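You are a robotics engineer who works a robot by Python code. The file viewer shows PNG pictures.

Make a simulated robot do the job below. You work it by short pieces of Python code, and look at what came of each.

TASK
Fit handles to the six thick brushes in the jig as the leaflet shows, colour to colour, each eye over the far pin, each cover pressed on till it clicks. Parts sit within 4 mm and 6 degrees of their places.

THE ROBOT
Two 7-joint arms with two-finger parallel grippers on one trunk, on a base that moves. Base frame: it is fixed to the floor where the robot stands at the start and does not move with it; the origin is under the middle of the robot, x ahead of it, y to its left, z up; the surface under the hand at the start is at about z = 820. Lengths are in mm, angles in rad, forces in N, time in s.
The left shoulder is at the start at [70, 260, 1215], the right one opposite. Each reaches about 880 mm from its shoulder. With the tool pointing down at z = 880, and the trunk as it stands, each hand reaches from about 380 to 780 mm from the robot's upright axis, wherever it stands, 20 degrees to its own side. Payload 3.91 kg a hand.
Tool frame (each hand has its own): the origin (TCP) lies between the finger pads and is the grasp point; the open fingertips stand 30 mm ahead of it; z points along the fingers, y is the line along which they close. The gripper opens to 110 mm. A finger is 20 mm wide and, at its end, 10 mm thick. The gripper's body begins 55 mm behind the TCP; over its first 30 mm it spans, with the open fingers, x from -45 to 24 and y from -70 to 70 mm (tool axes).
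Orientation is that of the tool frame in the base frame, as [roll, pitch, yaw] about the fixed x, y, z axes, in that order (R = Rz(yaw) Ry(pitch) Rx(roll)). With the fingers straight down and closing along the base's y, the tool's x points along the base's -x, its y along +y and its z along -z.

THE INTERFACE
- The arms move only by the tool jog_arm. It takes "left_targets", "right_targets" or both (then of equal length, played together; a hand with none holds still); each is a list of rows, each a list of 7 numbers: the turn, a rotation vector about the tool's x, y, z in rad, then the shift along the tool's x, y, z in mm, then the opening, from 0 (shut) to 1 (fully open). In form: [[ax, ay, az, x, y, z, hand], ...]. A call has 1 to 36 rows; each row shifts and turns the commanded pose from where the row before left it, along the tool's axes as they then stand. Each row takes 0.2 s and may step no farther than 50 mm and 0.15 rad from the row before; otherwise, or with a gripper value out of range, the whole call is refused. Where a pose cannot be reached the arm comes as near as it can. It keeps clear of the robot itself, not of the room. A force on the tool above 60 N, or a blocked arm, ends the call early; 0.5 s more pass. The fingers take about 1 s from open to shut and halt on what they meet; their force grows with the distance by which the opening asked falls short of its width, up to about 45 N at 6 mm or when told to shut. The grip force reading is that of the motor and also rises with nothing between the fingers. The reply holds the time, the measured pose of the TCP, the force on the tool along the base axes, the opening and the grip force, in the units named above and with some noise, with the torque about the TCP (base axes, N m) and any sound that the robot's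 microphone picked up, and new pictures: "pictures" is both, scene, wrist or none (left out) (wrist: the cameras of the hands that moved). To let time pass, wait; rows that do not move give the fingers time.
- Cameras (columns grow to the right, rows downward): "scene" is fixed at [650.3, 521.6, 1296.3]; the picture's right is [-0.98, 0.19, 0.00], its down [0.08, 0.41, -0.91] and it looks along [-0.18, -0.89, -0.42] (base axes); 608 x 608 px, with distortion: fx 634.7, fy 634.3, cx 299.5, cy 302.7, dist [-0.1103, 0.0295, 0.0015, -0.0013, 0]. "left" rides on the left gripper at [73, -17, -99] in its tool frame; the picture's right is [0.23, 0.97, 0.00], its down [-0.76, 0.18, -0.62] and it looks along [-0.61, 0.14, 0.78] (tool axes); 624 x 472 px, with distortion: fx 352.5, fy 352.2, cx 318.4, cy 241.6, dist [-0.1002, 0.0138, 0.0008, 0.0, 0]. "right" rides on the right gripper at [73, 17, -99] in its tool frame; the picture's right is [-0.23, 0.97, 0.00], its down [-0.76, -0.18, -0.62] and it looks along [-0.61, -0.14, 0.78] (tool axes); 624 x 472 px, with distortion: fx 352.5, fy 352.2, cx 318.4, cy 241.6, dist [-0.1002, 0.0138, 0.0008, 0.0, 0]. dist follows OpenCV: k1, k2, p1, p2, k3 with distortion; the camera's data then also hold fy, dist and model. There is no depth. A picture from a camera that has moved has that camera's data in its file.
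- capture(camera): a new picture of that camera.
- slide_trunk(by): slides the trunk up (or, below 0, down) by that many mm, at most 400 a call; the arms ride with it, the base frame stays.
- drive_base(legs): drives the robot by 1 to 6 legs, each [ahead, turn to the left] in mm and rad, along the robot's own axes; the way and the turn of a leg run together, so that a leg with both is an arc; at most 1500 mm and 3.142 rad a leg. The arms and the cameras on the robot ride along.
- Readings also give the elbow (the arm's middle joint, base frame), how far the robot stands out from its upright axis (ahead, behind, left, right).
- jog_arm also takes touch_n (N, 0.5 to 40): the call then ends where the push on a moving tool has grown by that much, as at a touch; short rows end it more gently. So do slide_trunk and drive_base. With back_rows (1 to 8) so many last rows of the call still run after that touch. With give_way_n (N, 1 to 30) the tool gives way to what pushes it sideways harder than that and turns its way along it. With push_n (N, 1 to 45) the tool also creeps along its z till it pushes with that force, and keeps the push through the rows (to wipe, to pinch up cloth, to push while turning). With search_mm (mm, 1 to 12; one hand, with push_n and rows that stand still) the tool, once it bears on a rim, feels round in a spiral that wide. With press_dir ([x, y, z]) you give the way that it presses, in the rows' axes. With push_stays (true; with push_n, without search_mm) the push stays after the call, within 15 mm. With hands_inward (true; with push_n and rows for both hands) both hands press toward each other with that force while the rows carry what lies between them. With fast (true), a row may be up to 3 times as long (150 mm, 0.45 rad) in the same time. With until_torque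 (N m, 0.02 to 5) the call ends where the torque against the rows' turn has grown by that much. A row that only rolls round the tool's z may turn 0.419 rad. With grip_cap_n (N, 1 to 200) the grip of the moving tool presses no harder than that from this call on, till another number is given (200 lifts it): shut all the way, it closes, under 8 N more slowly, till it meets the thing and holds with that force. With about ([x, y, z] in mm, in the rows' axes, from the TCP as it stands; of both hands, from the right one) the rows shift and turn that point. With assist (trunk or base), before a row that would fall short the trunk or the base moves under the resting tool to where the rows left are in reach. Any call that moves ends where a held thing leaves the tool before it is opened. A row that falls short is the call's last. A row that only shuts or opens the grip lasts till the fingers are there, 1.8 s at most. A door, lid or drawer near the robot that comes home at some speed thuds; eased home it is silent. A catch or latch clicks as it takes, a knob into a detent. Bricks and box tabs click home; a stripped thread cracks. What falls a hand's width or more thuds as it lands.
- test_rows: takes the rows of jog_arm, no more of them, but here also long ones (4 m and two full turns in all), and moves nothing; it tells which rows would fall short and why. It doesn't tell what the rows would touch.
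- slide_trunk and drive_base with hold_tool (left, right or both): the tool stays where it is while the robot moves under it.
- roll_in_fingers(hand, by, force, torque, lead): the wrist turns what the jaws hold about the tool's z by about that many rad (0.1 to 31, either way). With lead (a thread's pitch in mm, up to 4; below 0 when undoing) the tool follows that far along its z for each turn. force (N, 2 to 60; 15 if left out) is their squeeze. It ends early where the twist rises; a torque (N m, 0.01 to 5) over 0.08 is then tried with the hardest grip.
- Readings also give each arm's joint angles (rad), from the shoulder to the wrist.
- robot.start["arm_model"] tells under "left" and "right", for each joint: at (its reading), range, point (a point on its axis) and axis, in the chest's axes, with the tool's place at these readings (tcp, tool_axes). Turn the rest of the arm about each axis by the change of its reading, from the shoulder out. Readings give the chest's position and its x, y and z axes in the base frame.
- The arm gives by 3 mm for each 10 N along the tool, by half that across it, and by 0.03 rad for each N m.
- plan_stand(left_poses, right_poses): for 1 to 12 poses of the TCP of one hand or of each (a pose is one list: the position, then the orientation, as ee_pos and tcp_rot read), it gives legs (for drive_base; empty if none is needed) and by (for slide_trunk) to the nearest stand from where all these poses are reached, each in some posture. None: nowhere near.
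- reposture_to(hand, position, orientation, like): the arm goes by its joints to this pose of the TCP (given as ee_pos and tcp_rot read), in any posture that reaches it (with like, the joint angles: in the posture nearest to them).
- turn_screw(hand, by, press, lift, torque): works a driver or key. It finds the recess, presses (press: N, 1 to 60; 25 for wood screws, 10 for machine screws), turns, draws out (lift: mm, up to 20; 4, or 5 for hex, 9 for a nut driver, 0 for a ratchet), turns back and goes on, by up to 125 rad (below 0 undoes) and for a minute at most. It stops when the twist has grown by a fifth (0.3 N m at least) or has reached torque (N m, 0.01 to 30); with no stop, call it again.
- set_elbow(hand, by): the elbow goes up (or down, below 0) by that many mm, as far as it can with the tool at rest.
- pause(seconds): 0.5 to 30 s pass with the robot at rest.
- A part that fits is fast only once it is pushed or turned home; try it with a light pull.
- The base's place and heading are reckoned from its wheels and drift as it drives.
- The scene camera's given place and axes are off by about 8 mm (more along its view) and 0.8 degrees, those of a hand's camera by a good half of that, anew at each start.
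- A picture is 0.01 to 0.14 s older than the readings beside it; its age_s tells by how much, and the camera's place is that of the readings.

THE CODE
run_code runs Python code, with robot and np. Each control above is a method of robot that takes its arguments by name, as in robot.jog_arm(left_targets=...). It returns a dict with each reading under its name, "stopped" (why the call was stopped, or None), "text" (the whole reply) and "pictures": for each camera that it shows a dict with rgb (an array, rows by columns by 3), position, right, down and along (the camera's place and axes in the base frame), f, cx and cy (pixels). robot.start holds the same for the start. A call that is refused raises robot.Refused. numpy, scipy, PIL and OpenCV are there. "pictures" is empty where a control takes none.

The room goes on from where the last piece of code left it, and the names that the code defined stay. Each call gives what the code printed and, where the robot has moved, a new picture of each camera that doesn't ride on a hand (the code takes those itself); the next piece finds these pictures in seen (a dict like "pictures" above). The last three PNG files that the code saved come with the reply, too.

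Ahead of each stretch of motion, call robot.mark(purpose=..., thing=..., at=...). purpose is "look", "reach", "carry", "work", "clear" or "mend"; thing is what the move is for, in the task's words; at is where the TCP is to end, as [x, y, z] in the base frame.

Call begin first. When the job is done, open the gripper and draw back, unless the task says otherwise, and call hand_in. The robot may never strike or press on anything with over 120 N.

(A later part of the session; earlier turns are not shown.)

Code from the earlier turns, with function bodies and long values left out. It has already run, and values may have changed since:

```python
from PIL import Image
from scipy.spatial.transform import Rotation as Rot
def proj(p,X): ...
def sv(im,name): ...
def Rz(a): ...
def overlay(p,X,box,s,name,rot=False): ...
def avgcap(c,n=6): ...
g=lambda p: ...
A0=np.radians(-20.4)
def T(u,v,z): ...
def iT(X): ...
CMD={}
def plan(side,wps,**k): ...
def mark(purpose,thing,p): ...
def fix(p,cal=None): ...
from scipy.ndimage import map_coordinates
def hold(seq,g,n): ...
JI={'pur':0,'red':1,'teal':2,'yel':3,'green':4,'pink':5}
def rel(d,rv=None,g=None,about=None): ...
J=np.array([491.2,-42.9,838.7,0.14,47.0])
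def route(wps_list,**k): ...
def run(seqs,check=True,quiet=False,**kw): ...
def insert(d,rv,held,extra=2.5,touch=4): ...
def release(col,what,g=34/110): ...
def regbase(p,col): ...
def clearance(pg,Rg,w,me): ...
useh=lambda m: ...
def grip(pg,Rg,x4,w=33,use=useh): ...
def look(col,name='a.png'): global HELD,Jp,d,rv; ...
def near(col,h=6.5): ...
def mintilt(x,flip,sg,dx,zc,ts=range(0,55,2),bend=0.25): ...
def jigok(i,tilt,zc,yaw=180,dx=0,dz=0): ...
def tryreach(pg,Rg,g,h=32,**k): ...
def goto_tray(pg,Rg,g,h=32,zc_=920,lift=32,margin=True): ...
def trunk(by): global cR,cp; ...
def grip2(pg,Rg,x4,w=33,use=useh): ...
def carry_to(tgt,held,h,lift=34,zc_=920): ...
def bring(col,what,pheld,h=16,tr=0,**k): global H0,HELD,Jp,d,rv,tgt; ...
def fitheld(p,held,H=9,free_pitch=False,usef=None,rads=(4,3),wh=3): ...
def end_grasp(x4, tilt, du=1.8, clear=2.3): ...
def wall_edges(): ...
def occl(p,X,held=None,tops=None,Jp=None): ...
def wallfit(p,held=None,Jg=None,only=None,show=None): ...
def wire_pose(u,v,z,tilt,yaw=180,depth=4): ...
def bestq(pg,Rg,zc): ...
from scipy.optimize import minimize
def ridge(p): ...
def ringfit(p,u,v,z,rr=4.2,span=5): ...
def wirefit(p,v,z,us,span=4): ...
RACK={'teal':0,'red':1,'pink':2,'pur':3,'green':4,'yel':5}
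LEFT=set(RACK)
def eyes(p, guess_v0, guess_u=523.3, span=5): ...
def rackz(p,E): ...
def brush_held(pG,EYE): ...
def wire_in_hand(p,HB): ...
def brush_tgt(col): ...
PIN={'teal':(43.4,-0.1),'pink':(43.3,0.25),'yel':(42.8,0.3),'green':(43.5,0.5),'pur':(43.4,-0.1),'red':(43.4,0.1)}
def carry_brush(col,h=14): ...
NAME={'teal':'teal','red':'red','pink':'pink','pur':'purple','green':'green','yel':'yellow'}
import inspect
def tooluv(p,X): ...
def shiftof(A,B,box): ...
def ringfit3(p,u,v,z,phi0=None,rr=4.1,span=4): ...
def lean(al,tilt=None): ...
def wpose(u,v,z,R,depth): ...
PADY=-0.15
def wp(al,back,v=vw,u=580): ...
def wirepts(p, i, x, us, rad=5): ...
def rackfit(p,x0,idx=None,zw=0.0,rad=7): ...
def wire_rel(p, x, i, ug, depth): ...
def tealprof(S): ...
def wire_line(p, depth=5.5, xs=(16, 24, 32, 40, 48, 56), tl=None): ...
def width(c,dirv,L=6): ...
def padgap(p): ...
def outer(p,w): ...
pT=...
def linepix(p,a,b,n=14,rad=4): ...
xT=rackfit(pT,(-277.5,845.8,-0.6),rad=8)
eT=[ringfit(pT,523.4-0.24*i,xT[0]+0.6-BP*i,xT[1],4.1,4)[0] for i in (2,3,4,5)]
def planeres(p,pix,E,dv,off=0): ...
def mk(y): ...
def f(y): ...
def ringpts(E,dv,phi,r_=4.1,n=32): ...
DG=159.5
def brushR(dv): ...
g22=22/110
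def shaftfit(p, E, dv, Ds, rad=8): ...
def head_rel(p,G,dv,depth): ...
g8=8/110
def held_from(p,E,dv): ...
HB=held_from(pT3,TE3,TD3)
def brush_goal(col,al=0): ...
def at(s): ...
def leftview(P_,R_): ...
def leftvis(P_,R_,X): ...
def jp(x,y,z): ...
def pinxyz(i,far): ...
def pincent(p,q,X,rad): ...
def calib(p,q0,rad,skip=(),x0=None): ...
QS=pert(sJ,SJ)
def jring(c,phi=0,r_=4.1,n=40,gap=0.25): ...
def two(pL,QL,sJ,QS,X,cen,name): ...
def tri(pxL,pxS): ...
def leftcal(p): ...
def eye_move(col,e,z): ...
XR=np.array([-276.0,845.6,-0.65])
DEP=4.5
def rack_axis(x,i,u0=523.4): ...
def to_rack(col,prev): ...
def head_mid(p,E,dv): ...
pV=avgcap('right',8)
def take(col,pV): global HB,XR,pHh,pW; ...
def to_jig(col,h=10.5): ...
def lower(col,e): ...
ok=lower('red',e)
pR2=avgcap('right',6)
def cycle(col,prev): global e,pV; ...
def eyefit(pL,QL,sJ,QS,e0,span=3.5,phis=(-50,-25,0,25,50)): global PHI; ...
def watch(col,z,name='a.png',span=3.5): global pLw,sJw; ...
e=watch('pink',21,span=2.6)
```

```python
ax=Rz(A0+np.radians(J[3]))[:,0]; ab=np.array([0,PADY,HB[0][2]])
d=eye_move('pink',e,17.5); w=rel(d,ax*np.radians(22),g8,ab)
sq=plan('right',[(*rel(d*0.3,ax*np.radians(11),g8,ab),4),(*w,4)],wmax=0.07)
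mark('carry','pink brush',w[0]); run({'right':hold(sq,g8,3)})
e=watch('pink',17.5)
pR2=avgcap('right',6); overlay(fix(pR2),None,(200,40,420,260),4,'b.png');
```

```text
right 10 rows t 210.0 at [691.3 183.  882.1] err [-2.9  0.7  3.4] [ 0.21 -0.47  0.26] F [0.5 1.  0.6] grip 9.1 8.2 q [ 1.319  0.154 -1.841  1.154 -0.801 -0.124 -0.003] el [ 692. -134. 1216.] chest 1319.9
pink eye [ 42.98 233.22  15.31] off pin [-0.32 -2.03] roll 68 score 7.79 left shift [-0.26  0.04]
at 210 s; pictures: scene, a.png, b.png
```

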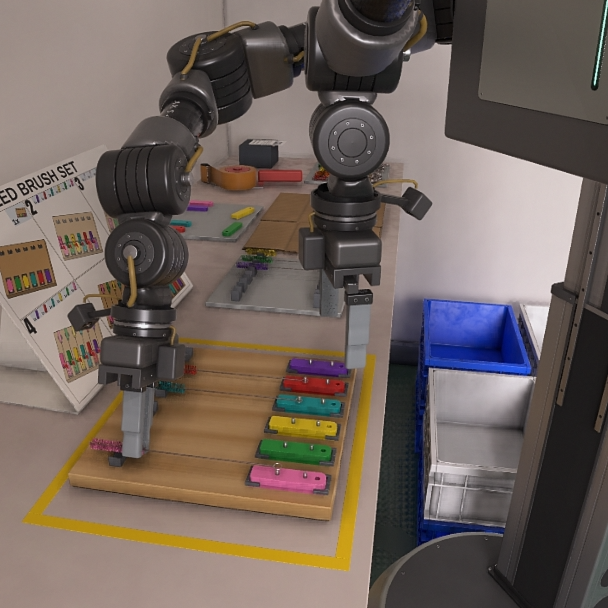

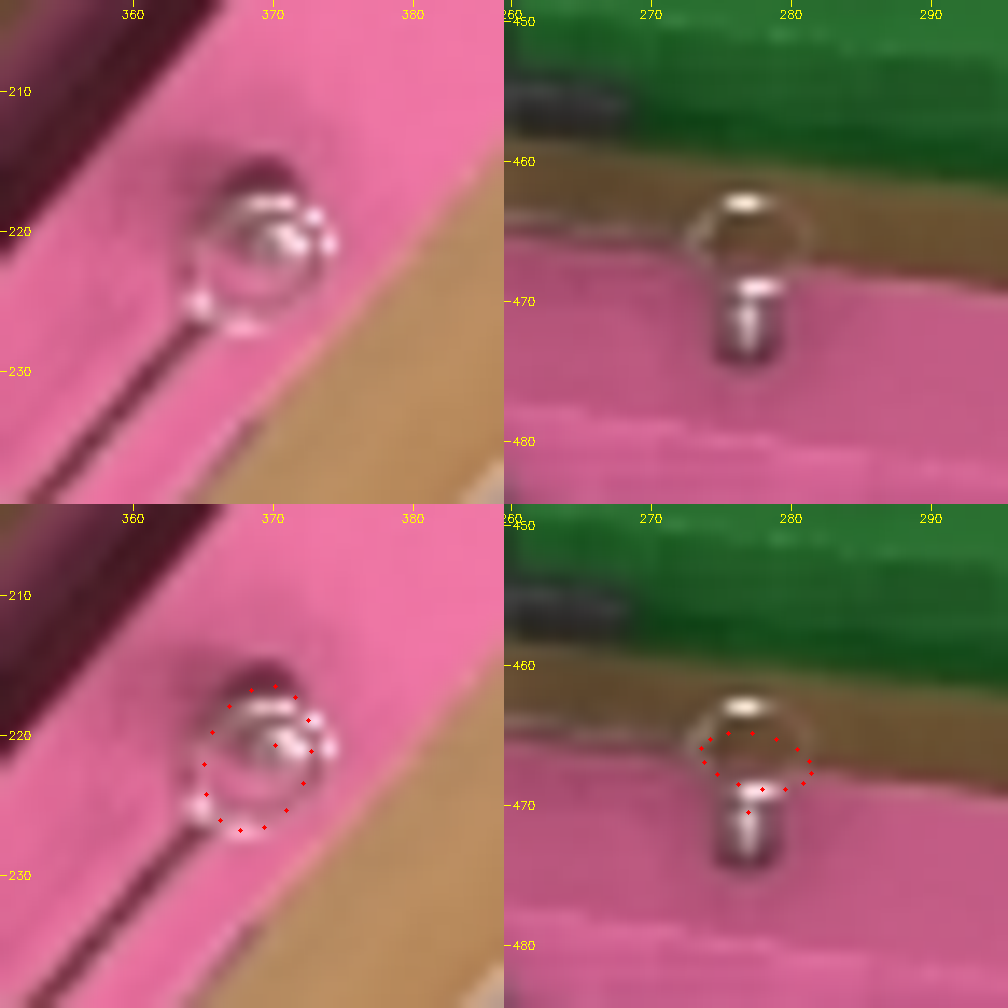

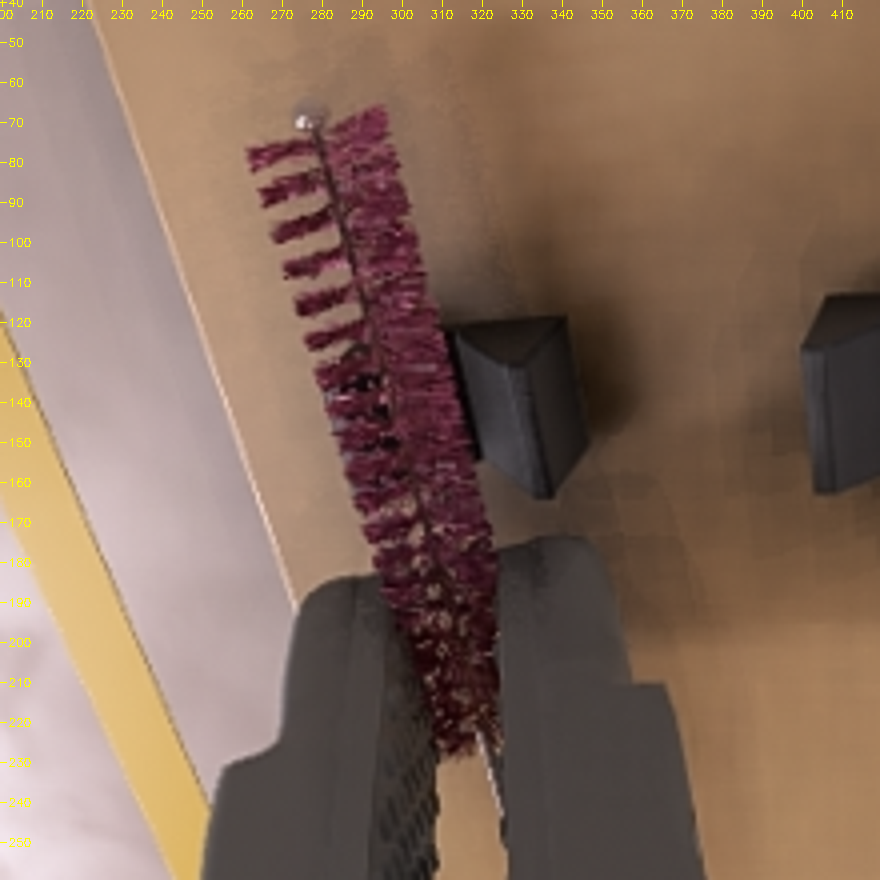

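```python
print(tri(np.array([368.7,222.4]),np.array([276.9,466.0])))
_src=inspect.getsource(eyefit).replace("phis=(-50,-25,0,25,50)","phis=(-30,-12,0,12,30)").replace("        return s\n","        return s-0.5*max(0,abs(yy[3])-2)**2*4\n")
exec(_src)
e=watch('pink',17,span=2.6)
```

```text
(array([ 43.521, 232.963,  16.115]), array([-0.103,  0.13 ,  0.191,  0.103]))
pink eye [ 42.86 232.87  16.18] off pin [-0.44 -2.38] roll -11 score 7.88 left shift [-0.26  0.03]
at 210 s; pictures: a.png
```

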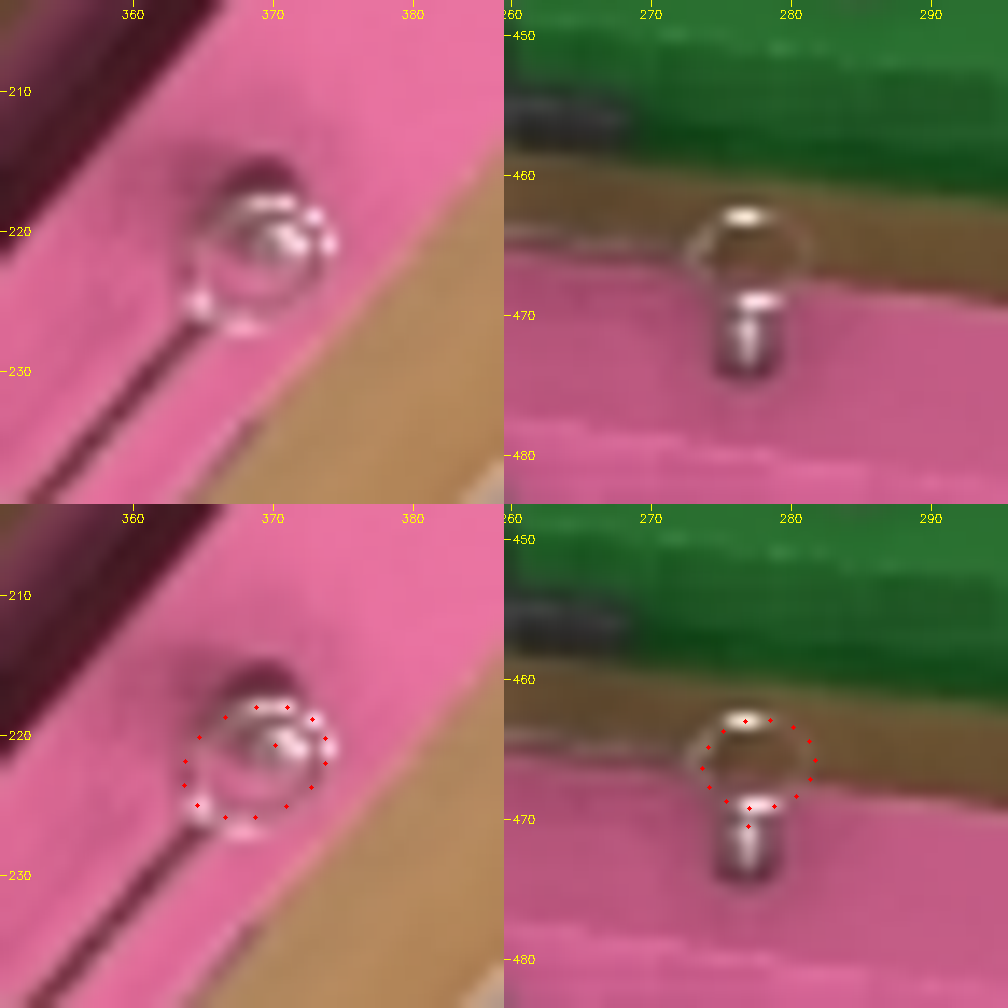

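```python
w=rel(T(0.1,0.9,-0.3),np.array([0,0,np.radians(-0.5)]),g8,ab)
mark('carry','pink brush',w[0]); run({'right':hold(plan('right',[(*w,3)],smooth=False),g8,3)})
e=watch('pink',15.8,span=1.75)
```

```text
right 4 rows t 210.9 at [691.9 184.4 880.3] err [-2.2  1.3  1.9] [ 0.09 -0.36  0.19] F [-1.3  0.1  0.2] grip 9.1 8.0 q [ 1.318  0.15  -1.84   1.147 -0.801 -0.126  0.003] el [ 688. -134. 1216.] chest 1319.9
pink eye [ 43.91 235.47  15.14] off pin [0.61 0.22] roll -12 score 7.69 left shift [ 0.29 -0.02]
at 211 s; pictures: scene, a.png
```

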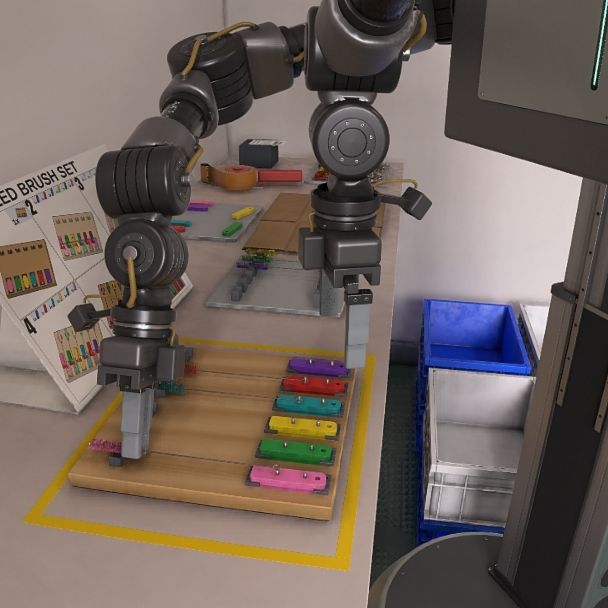

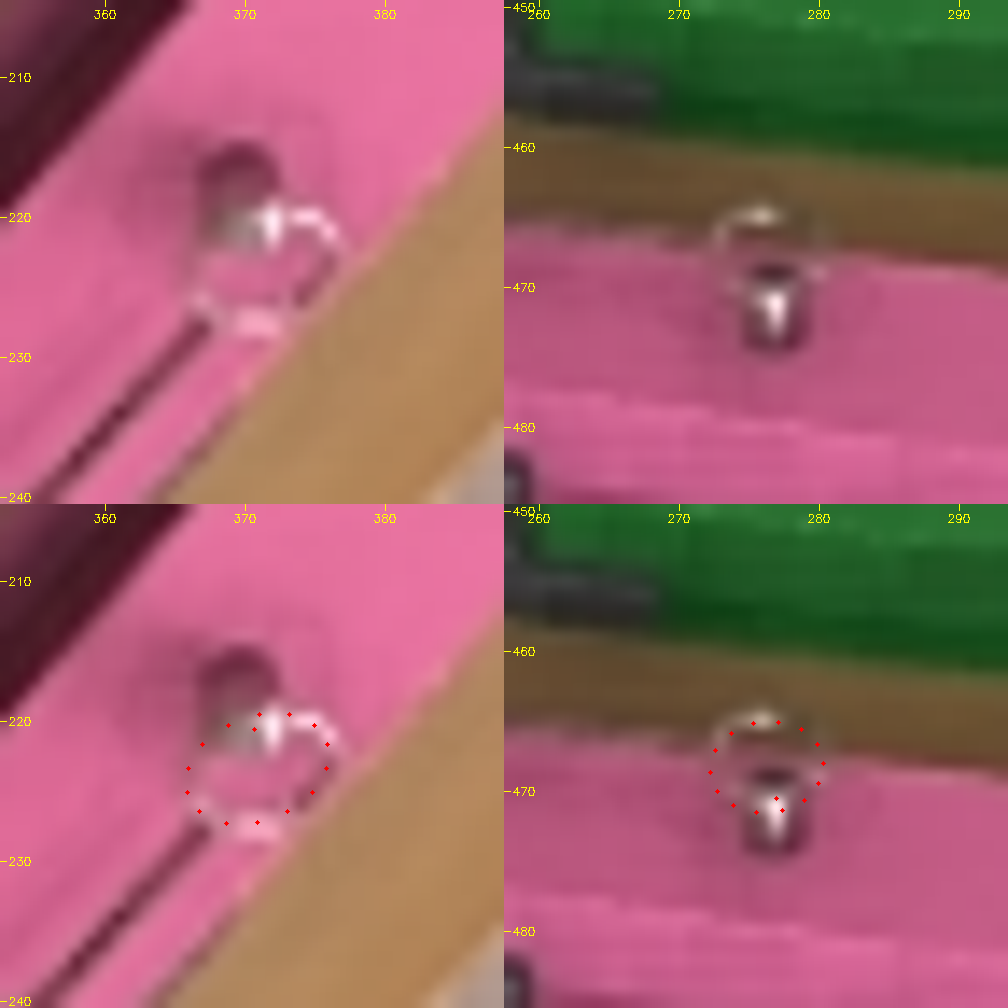

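```python
ok=lower('pink',e); print(ok)
pR2=avgcap('right',6); overlay(fix(pR2),None,(200,40,420,260),4,'b.png');
```

```text
right 6 rows t 212.3 at [691.8 184.1 873.8] err [-1.7  1.1  2.3] [ 0.09 -0.36  0.3 ] F [-0.4  0.2 -0.1] grip 9.1 7.3 q [ 1.306  0.145 -1.843  1.131 -0.791 -0.126 -0.007] el [ 684. -135. 1212.] chest 1319.9
pink eye [ 43.14 234.87   8.36] off pin [-0.16 -0.38] roll 0 score 9.94 left shift [ 0.19 -0.1 ]
True
at 212 s; pictures: scene, a.png, b.png
```

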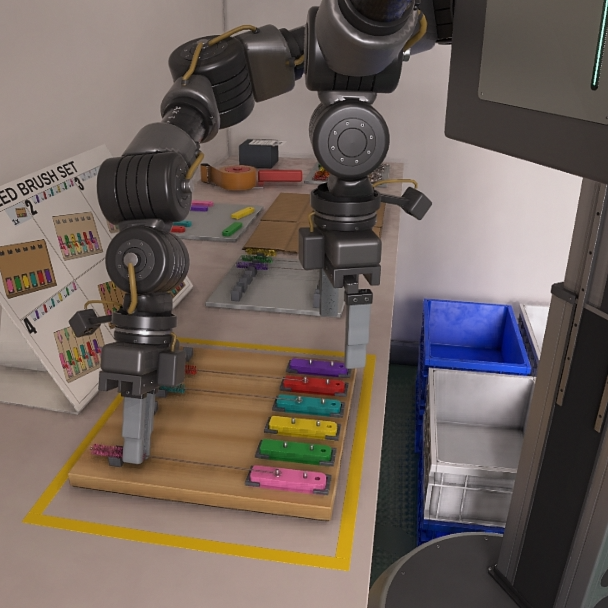

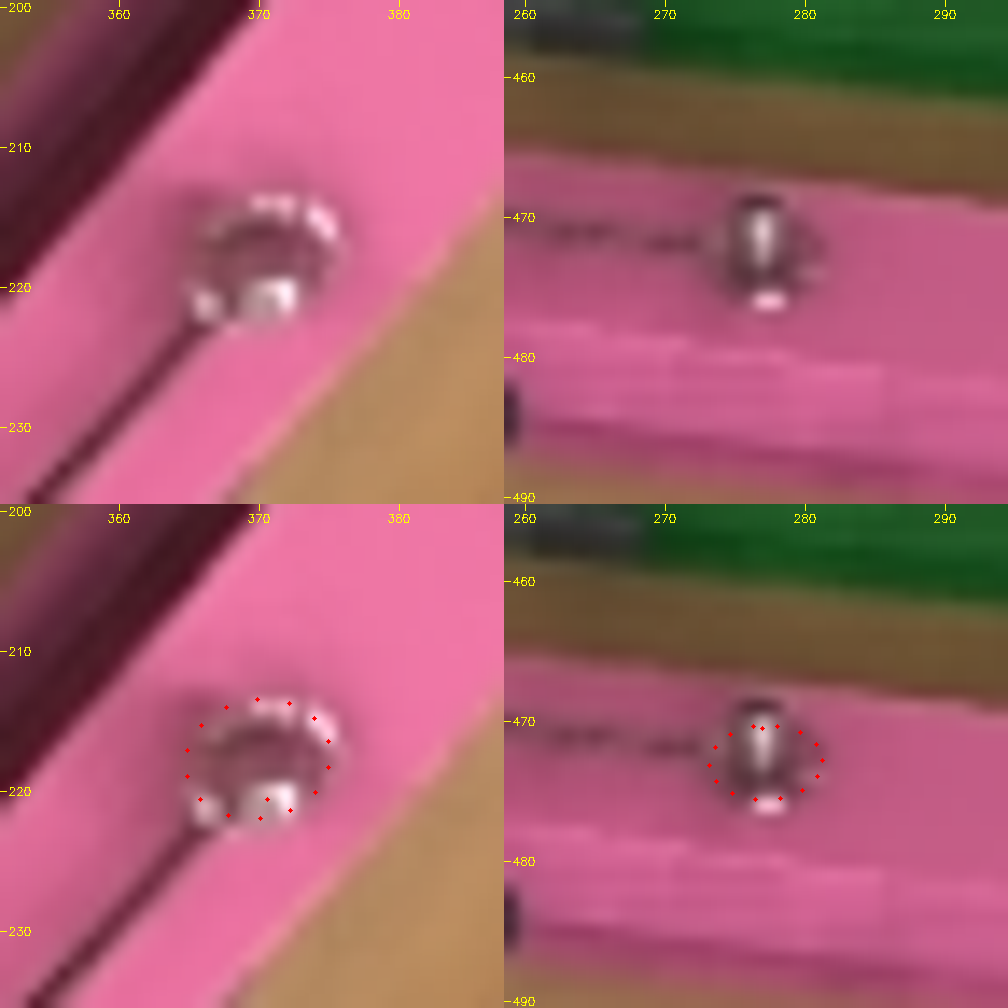

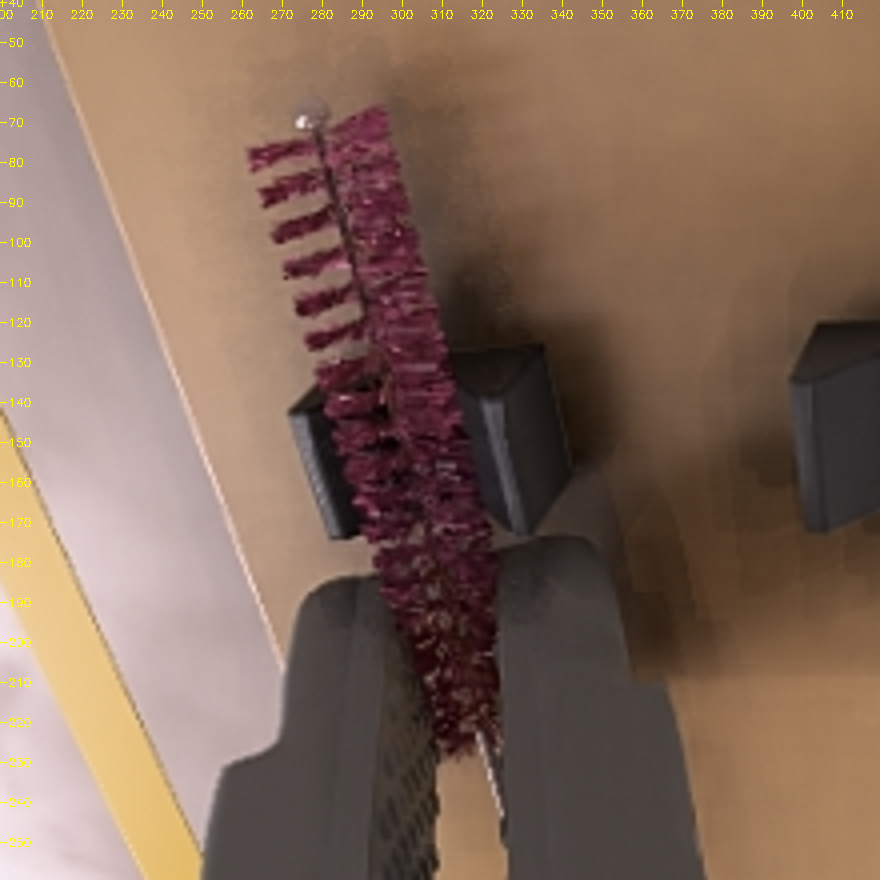

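```python
ims=[]
for i in (2,3,4,5):
    E=np.array([eT[i-2][0],eT[i-2][1],xT[1]]); dv=np.array([1,0,0.]); Rg_=ridge(pT); q=fix(pT)
    def sc(y):
        s=0
        for r_,w in ((4.2,1),(6,-0.5)):
            uu=proj(q,ringpts(E+[y[0],y[1],0],dv,np.radians(y[2]*15),r_,48)[3:-2]); s+=w*map_coordinates(Rg_,[uu[:,1],uu[:,0]],order=1).mean()
        return -s
    s=min((minimize(sc,[0,0,p0],method='Nelder-Mead',options=dict(initial_simplex=np.array([0,0,p0])+np.r_[np.zeros((1,3)),0.4*np.eye(3)])) for p0 in (-2,-1,0,1)),key=lambda s:s.fun); print(i,s.x*[1,1,15],s.fun)
    c=proj(q,T(*E))[0].round().astype(int); ims.append(overlay(q,ringpts(E,dv,0,4.2,12),(c[0]-14,c[1]-14,c[0]+14,c[1]+14),11,None))
sv(np.hstack(ims),'c.png')
```

```text
2 [ 0.042  0.004 -4.011] -4.614205134900471
3 [-0.096  0.058 -4.39 ] -4.536294827016167
4 [-0.148 -0.012 -1.702] -5.074301703468177
5 [-0.099  0.034  2.783] -4.650919283133267
at 212 s; pictures: c.png
```

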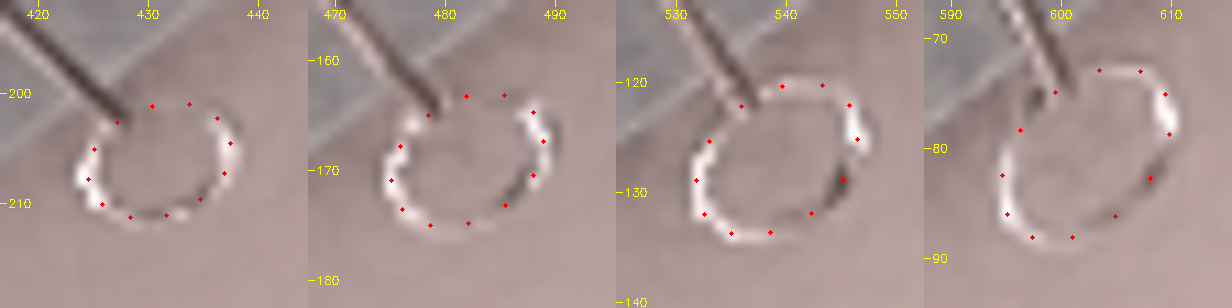

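```python
def to_rack(col,prev,g1=None):
    g1=g22 if g1 is None else g1
    pc,Rc,gc=CMD['right']; E,dv=rack_axis(XR,RACK[col]); Rg=brushR(dv); ph=T(*(E+DG*dv))-Rg@np.array([0,PADY,30-DEP])+[0,0,15]; a_=iT(pc); b_=iT(ph)
    p1=pc-22*Rc[:,2]; mark('clear',NAME[prev]+' brush',p1)
    def at(s): return Rc@Rot.from_rotvec(s*Rot.from_matrix(Rc.T@Rg).as_rotvec()).as_matrix()
    sq=route([[(p1,Rc,g1,11),(T(a_[0]-2,a_[1]-45,908),at(0.15),g1,35),(T(b_[0],b_[1]+32,908),Rg,g1,46),(ph+[0,0,9],Rg,g1,20),(ph,Rg,g1,9)]])
    sq=[(p_,R_,g1 if k<6 else g22) for k,(p_,R_,_) in enumerate(sq)]
    run({'right':[(pc,Rc,gc),(pc,Rc,g1)]},quiet=True)
    mark('reach',NAME[col]+' brush',ph); run({'right':hold(sq,g22,3)})
def cycle(col,prev,g1=None):
    global e,pV
    to_rack(col,prev,g1); watch(prev,7.8,'b.png',span=0.9); pV=avgcap('right',8)
    if take(col,pV):
        to_jig(col); e=watch(col,19.5); return True
    Image.fromarray(avgcap('right',4)['rgb']).resize((1248,944),Image.BICUBIC).save('c.png')
cycle('pur','pink',16/110)
```

```text
19 every row is in reach
right 22 rows t 217.4 at [ 680.2 -392.   886.2] err [-1.4 -1.2  0.6] [ 0.2  -0.17  0.19] F [-0.7  0.8 -0.9] grip 22.3 0.0 q [ 1.286  1.436 -1.993  2.086 -0.944 -0.36  -0.419] el [ 641. -584. 1288.] chest 1319.2
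pink eye [ 42.72 235.01   7.83] off pin [-0.58 -0.24] roll 3 score 10.91 left shift [0.45 0.19]
rack [-276.538  845.103   -0.348] n 15 per wire {3: 0.0, 4: 0.05, 5: -0.01}
head 149.75 212.25
head in tool axes [ 0.35  0.27 15.4 ] turn -0.09
right 6 rows t 218.7 at [ 681.3 -390.6  869.7] err [-0.7  0.4 -0.5] [ 0.2  -0.17  0.11] F [ 0.8 -0.5  0. ] grip 22.3 0.1 q [ 1.246  1.41  -2.005  2.044 -0.887 -0.367 -0.445] el [ 646. -575. 1281.] chest 1319.2
rack [-276.931  844.634   -0.3  ] n 11 per wire {3: -0.0, 4: 0.09, 5: -0.0}
head 148.0 210.75
head in tool axes [-1.43  0.27 -0.62] turn -0.2
right 2 rows t 219.7 at [ 680.9 -390.5  870.3] err [-1.1  0.4  0.1] [ 0.2  -0.17  0.11] F [0.6 0.  1.1] grip 8.8 24.7 q [ 1.246  1.408 -2.004  2.042 -0.885 -0.367 -0.443] el [ 647. -576. 1282.] chest 1319.2
[-160.924   -0.15    24.282]
at 220 s; pictures: scene, b.png, c.png
```

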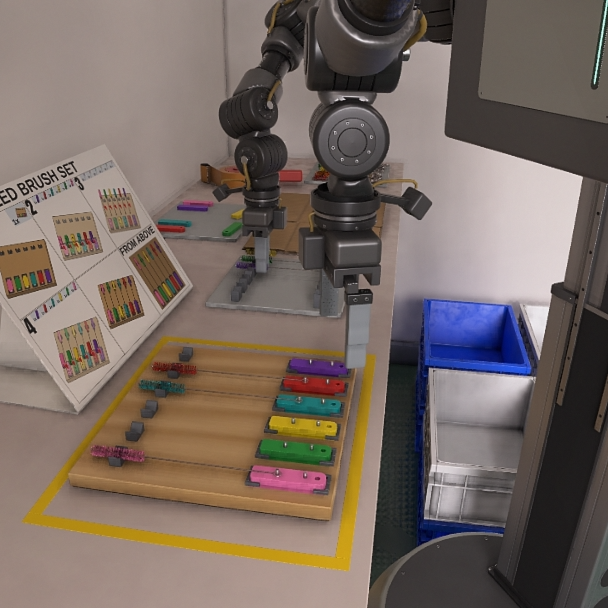

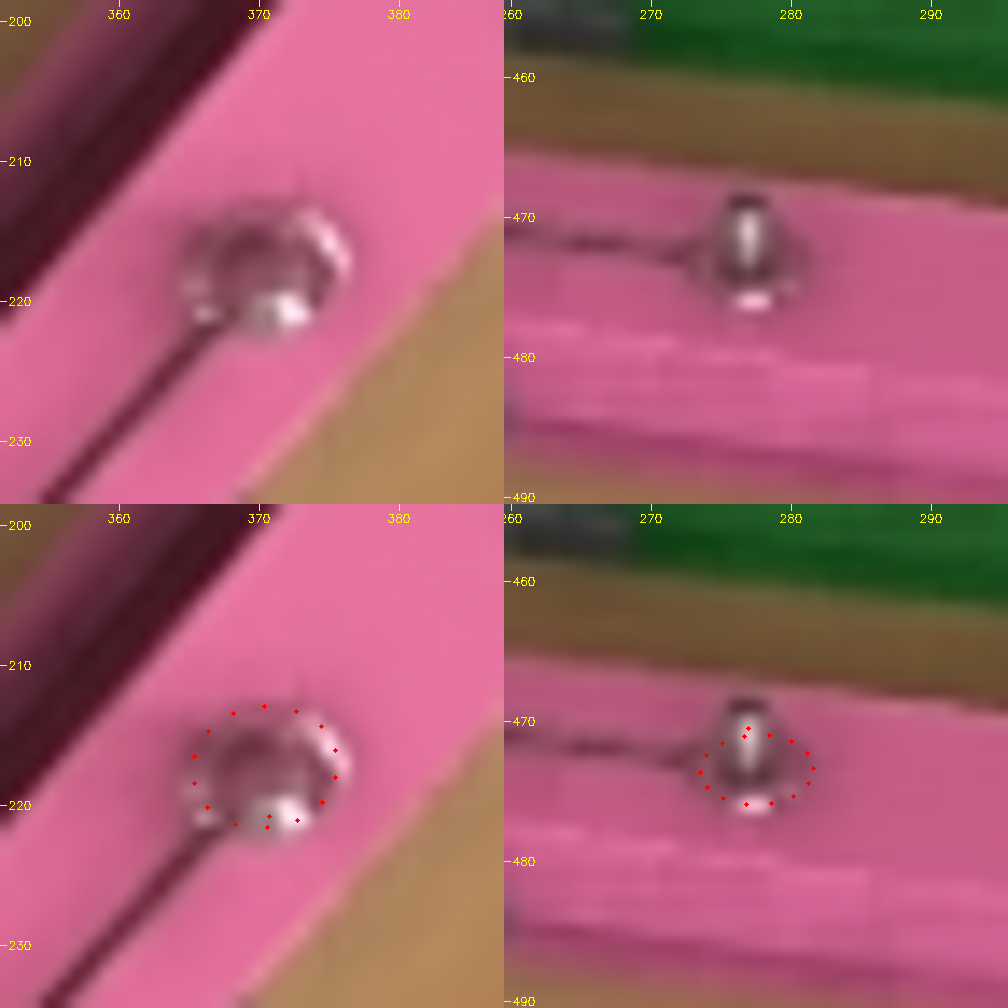

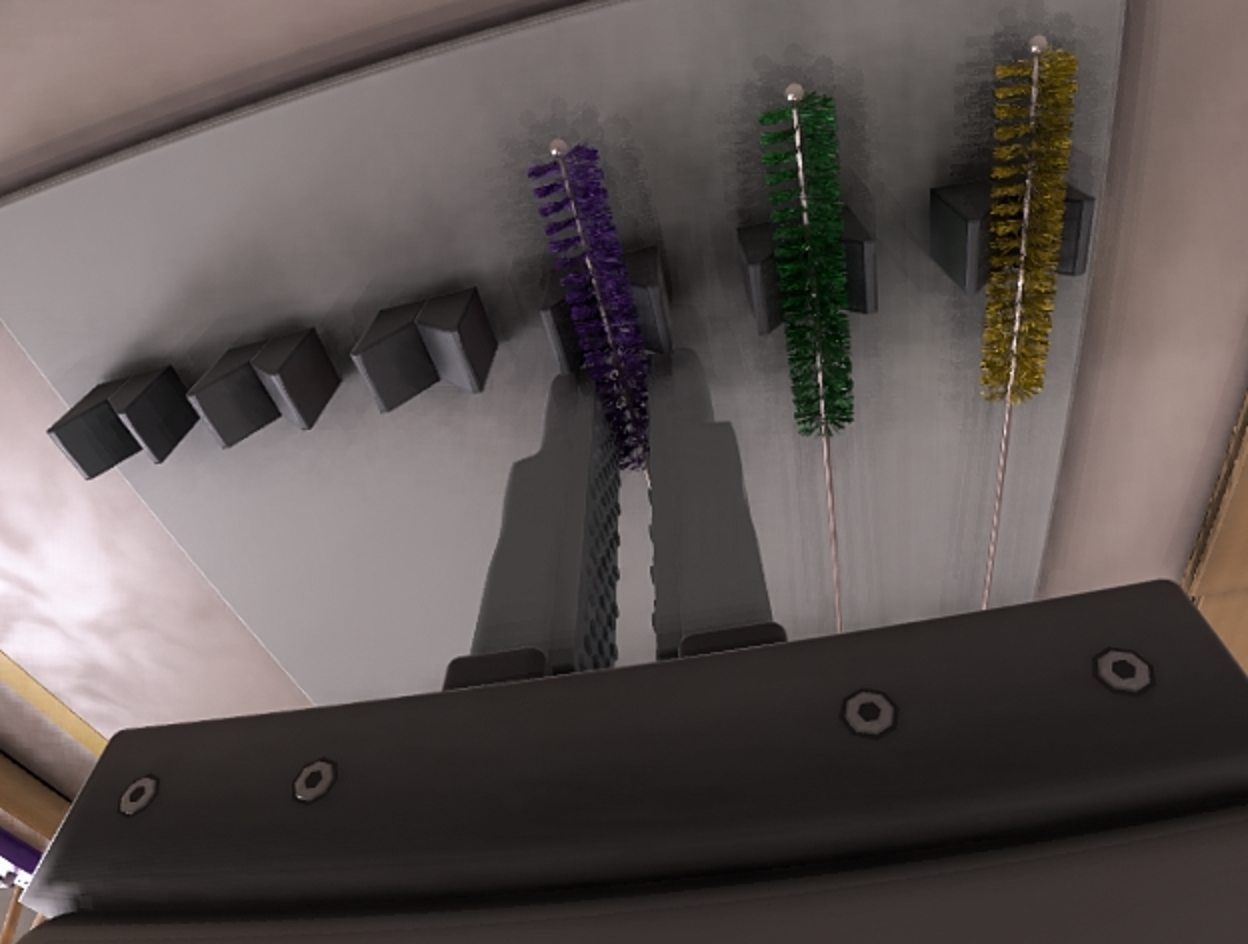

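```python
LEFT.discard('pur')
exec(inspect.getsource(take).replace(">8.8",">8.2"))
to_jig('pur'); e=watch('pur',19.5)
```

```text
16 every row is in reach
right 19 rows t 223.6 at [695.2 -41.9 883.5] err [-1.7  1.3  0.3] [ 0.21 -0.24  0.32] F [-0.3 -1.1  0.1] grip 8.8 25.2 q [ 1.377  0.496 -1.892  1.663 -1.169 -0.218  0.18 ] el [ 738. -253. 1244.] chest 1322.2
pur eye [44.51 -1.2  18.8 ] off pin [ 1.11 -1.1 ] roll 3 score 8.4 left shift [0.1  0.01]
at 224 s; pictures: scene, a.png
```

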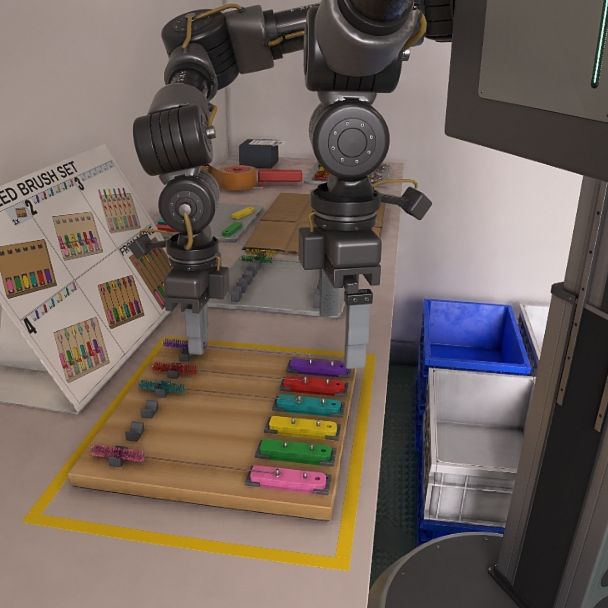

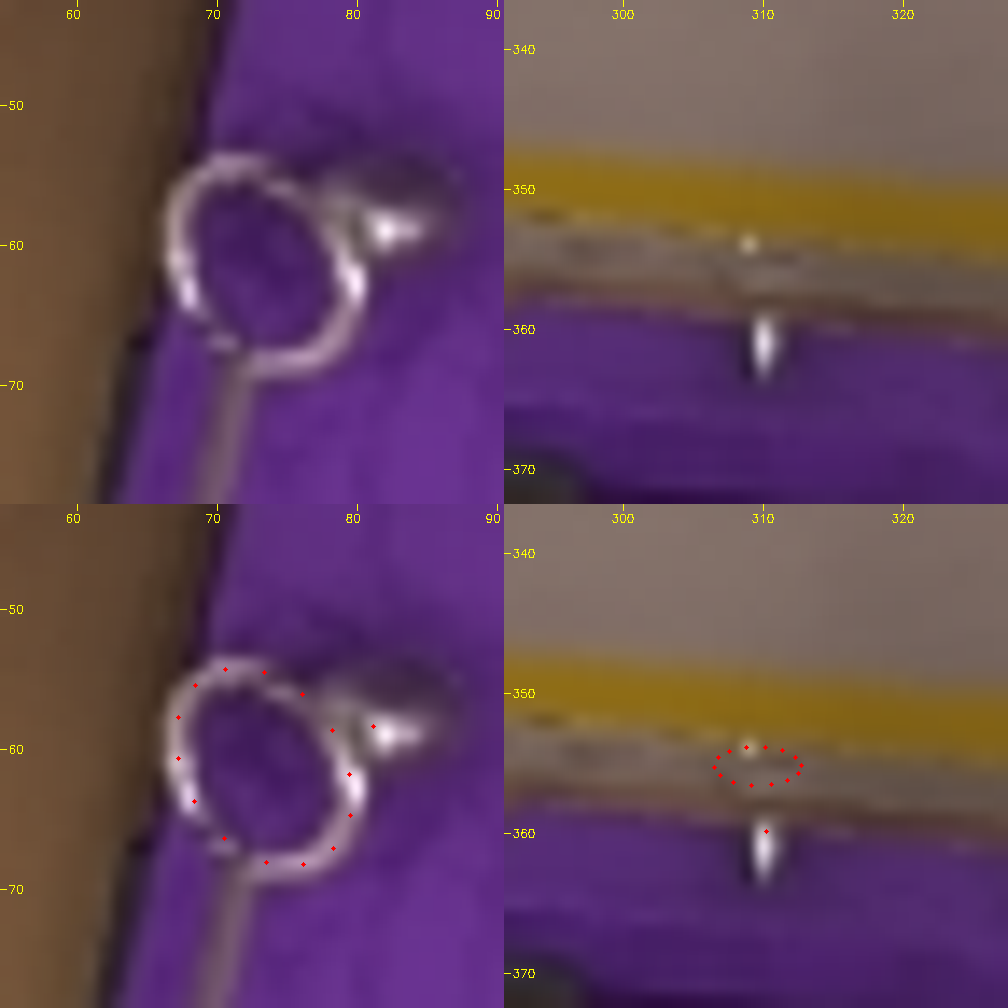

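```python
ok=lower('pur',e); print(ok)
```

```text
right 5 rows t 224.7 at [694.7 -42.4 882.1] err [-1.2 -0.4  2.5] [ 0.21 -0.24  0.32] F [-0.2  0.3  0. ] grip 8.8 24.8 q [ 1.37   0.49  -1.894  1.656 -1.164 -0.222  0.176] el [ 735. -252. 1243.] chest 1322.2
pur eye [44.23 -0.84 13.89] off pin [ 0.83 -0.74] roll 6 score 10.14 left shift [ 0.21 -0.07]
right 6 rows t 226.4 at [694.6 -41.1 874.7] err [-0.4  0.2  0.7] [ 0.21 -0.24  0.32] F [-0.4 -0.1 -0.3] grip 8.8 25.6 q [ 1.358  0.485 -1.897  1.641 -1.155 -0.229  0.168] el [ 735. -248. 1241.] chest 1322.1
pur eye [43.52  0.08  8.58] off pin [0.12 0.18] roll -7 score 10.18 left shift [ 0.38 -0.02]
True
at 226 s; pictures: scene, a.png
```

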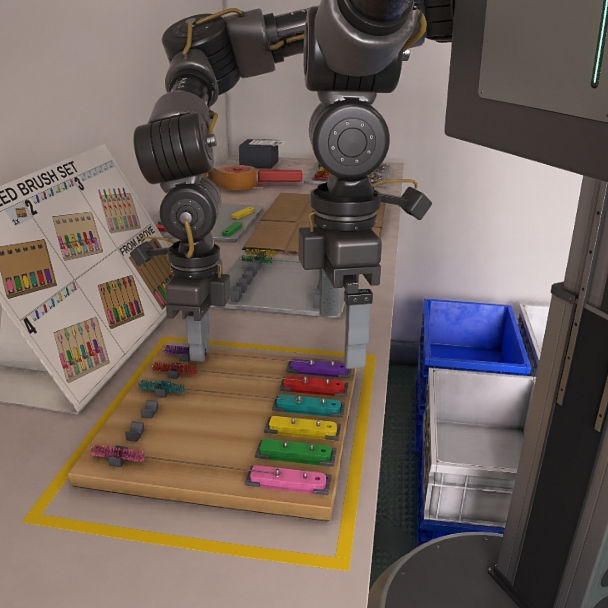

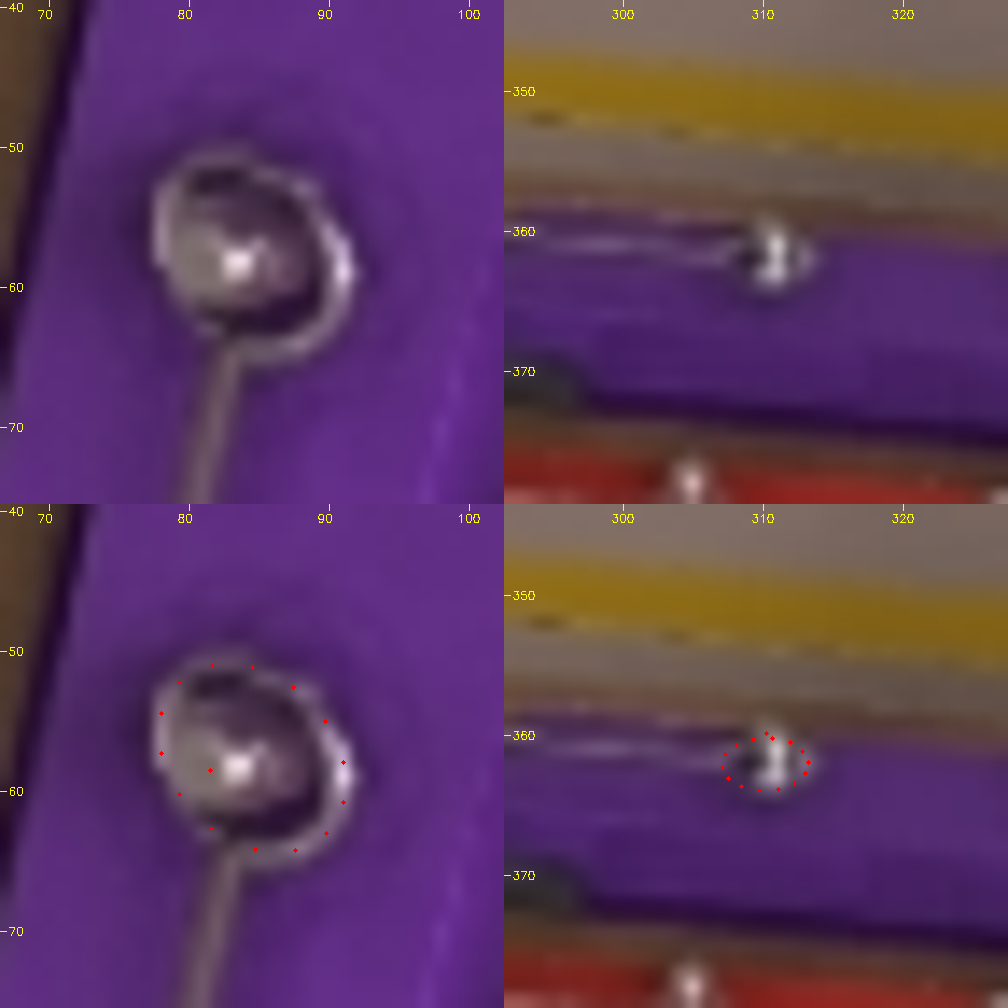

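```python
cycle('green','pur')
```

```text
15 every row is in reach
right 18 rows t 230.9 at [ 680.8 -428.9  884. ] err [-0.4 -0.1 -1.6] [ 0.26 -0.29  0.14] F [-0.   0.3 -0.4] grip 21.4 0.1 q [ 1.267  1.524 -2.005  2.046 -0.888 -0.326 -0.55 ] el [ 618. -608. 1294.] chest 1322.1
pur eye [43.34 -1.45  6.22] off pin [-0.06 -1.35] roll -1 score 9.73 left shift [ 0.51 -0.  ]
rack [-275.65   845.15    -0.234] n 7 per wire {4: 0.0, 5: -0.0}
head 150.0 212.0
head in tool axes [-0.11 -0.68 13.68] turn -0.31
right 6 rows t 232.2 at [ 680.8 -428.5  871.9] err [-0.3 -0.4 -0.1] [ 0.26 -0.29 -0.17] F [-0.4  0.7  0.1] grip 21.4 0.1 q [ 1.237  1.501 -2.019  2.016 -0.841 -0.332 -0.562] el [ 624. -601. 1291.] chest 1322.1
rack [-275.322  844.89     0.097] n 6 per wire {4: -0.03, 5: 0.1}
head 150.0 211.75
head in tool axes [-0.8  -0.62  1.26] turn -0.65
right 2 rows t 233.2 at [ 681.  -428.6  871.7] err [-0.1 -0.6 -0.3] [ 0.32 -0.23  0.34] F [0.3 1.  0.5] grip 9.3 8.0 q [ 1.237  1.501 -2.019  2.014 -0.84  -0.33  -0.572] el [ 624. -601. 1291.] chest 1322.1
[-160.291   -0.15    26.182]
20 every row is in reach
right 23 rows t 237.9 at [693.8 146.1 885.6] err [-2.1  0.7  0.5] [ 0.21 -0.19  0.26] F [0.1 0.1 0.2] grip 9.3 8.7 q [ 1.388 -0.054 -1.948  0.857 -1.169  0.087 -0.007] el [ 646.  -70. 1242.] chest 1320.5
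green eye [ 43.96 188.13  19.29] off pin [ 0.46 -0.37] roll 3 score 9.27 left shift [0.13 0.01]
at 238 s; pictures: scene, b.png, a.png
```

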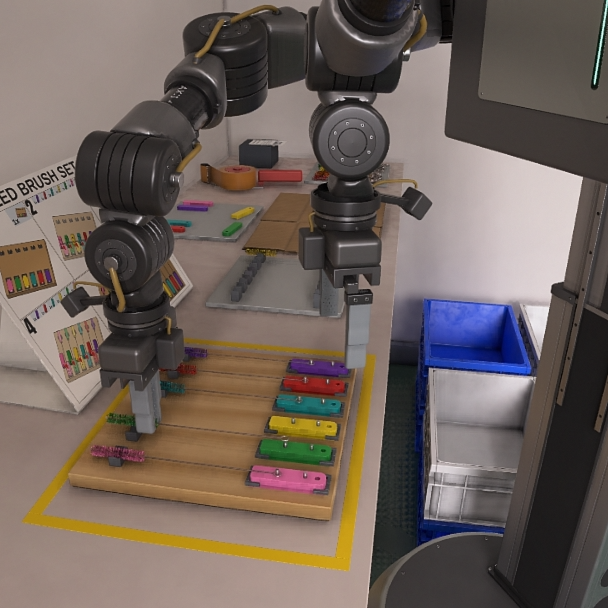

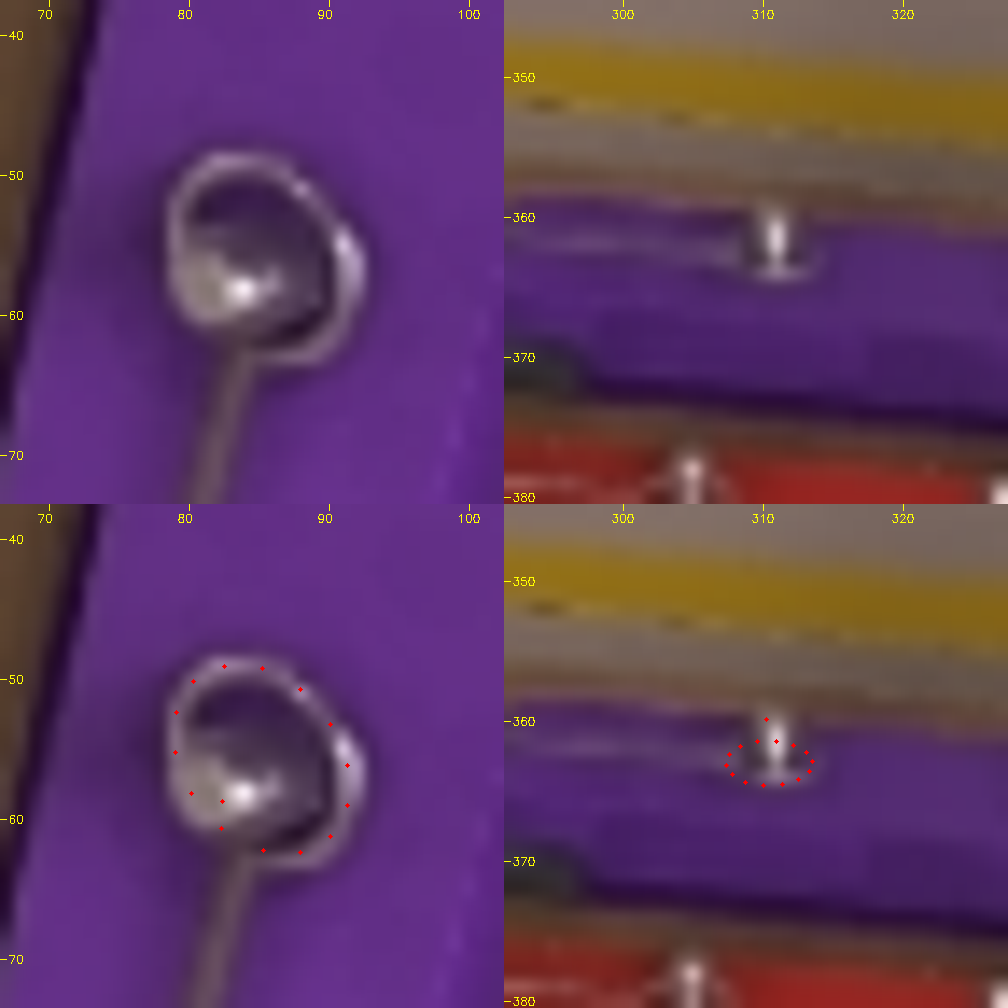

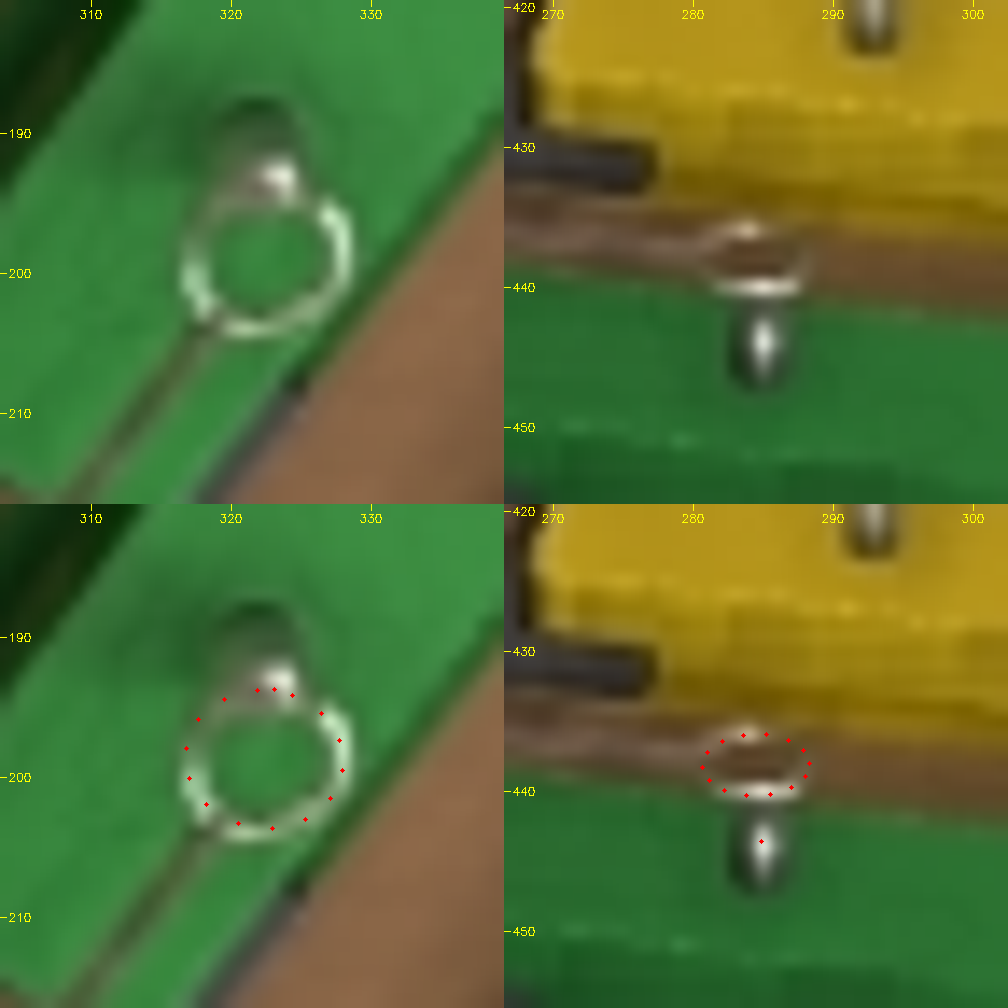

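```python
exec(inspect.getsource(rackfit).replace("np.arange(590,665,7)","np.arange(590,667,3.)").replace("return np.r_[dv*k,(y[1]-x0[1])*zw]","return np.r_[dv*k,(y[2]+0.55)*1.5,(y[1]-x0[1])*zw]").replace("s.fun[:-1]","s.fun[:-2]"))
XR=np.array([-276.0,845.0,-0.55])
ok=lower('green',e); print(ok)
if ok: cycle('yel','green')
```

```text
right 7 rows t 239.5 at [694.  146.2 875.4] err [-1.5  0.4  1.3] [ 0.21 -0.19  0.26] F [-0.4 -1.  -0.1] grip 9.3 7.9 q [ 1.368 -0.068 -1.962  0.815 -1.154  0.094 -0.026] el [ 640.  -67. 1234.] chest 1320.5
green eye [ 44.18 188.39   9.13] off pin [ 0.68 -0.11] roll -6 score 9.34 left shift [0.23 0.13]
True
21 every row is in reach
right 24 rows t 245.2 at [ 678.7 -467.1  886.7] err [-2.  -0.   1.2] [ 0.26 -0.17  0.09] F [ 0.3 -0.3  0.2] grip 22.4 0.1 q [ 1.257  1.62  -1.997  2.012 -0.869 -0.278 -0.67 ] el [ 596. -627. 1302.] chest 1317.1
green eye [ 44.2  188.42   8.42] off pin [ 0.7  -0.08] roll -14 score 9.19 left shift [ 0.51 -0.09]
rack [-274.563  845.      -0.475] n 20 per wire {5: 0.0}
head 148.25 212.0
head in tool axes [ 0.31 -1.43 15.01] turn -0.05
right 6 rows t 246.5 at [ 679.4 -465.9  870.6] err [-1.7 -0.3  0.1] [ 0.26 -0.17 -0.07] F [ 0.6 -0.2 -0.1] grip 22.4 0.1 q [ 1.225  1.587 -2.021  1.984 -0.812 -0.284 -0.674] el [ 602. -619. 1296.] chest 1317.1
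rack [-274.192  845.      -0.463] n 14 per wire {5: 0.02}
head 148.25 212.0
head in tool axes [0.07 0.81 0.29] turn -0.13
right 2 rows t 247.5 at [ 679.3 -466.1  870.4] err [-1.8 -0.5 -0.1] [ 0.26 -0.17 -0.07] F [-0.6  0.3  0.8] grip 8.7 25.3 q [ 1.223  1.587 -2.023  1.984 -0.81  -0.284 -0.675] el [ 598. -622. 1298.] chest 1317.1
[-159.429   -0.15    26.065]
20 every row is in reach
right 23 rows t 252.2 at [694.3  96.8 886.2] err [-0.3 -1.5  2.1] [ 0.21 -0.33 -0.25] F [-0.6 -0.5 -0.1] grip 8.7 25.0 q [ 1.389  0.117 -1.895  1.148 -1.178 -0.031  0.091] el [ 689. -117. 1242.] chest 1321.0
yel eye [ 46.29 141.35  15.86] off pin [3.49 0.05] roll 7 score 9.02 left shift [0.18 0.02]
at 252 s; pictures: scene, b.png, a.png
```

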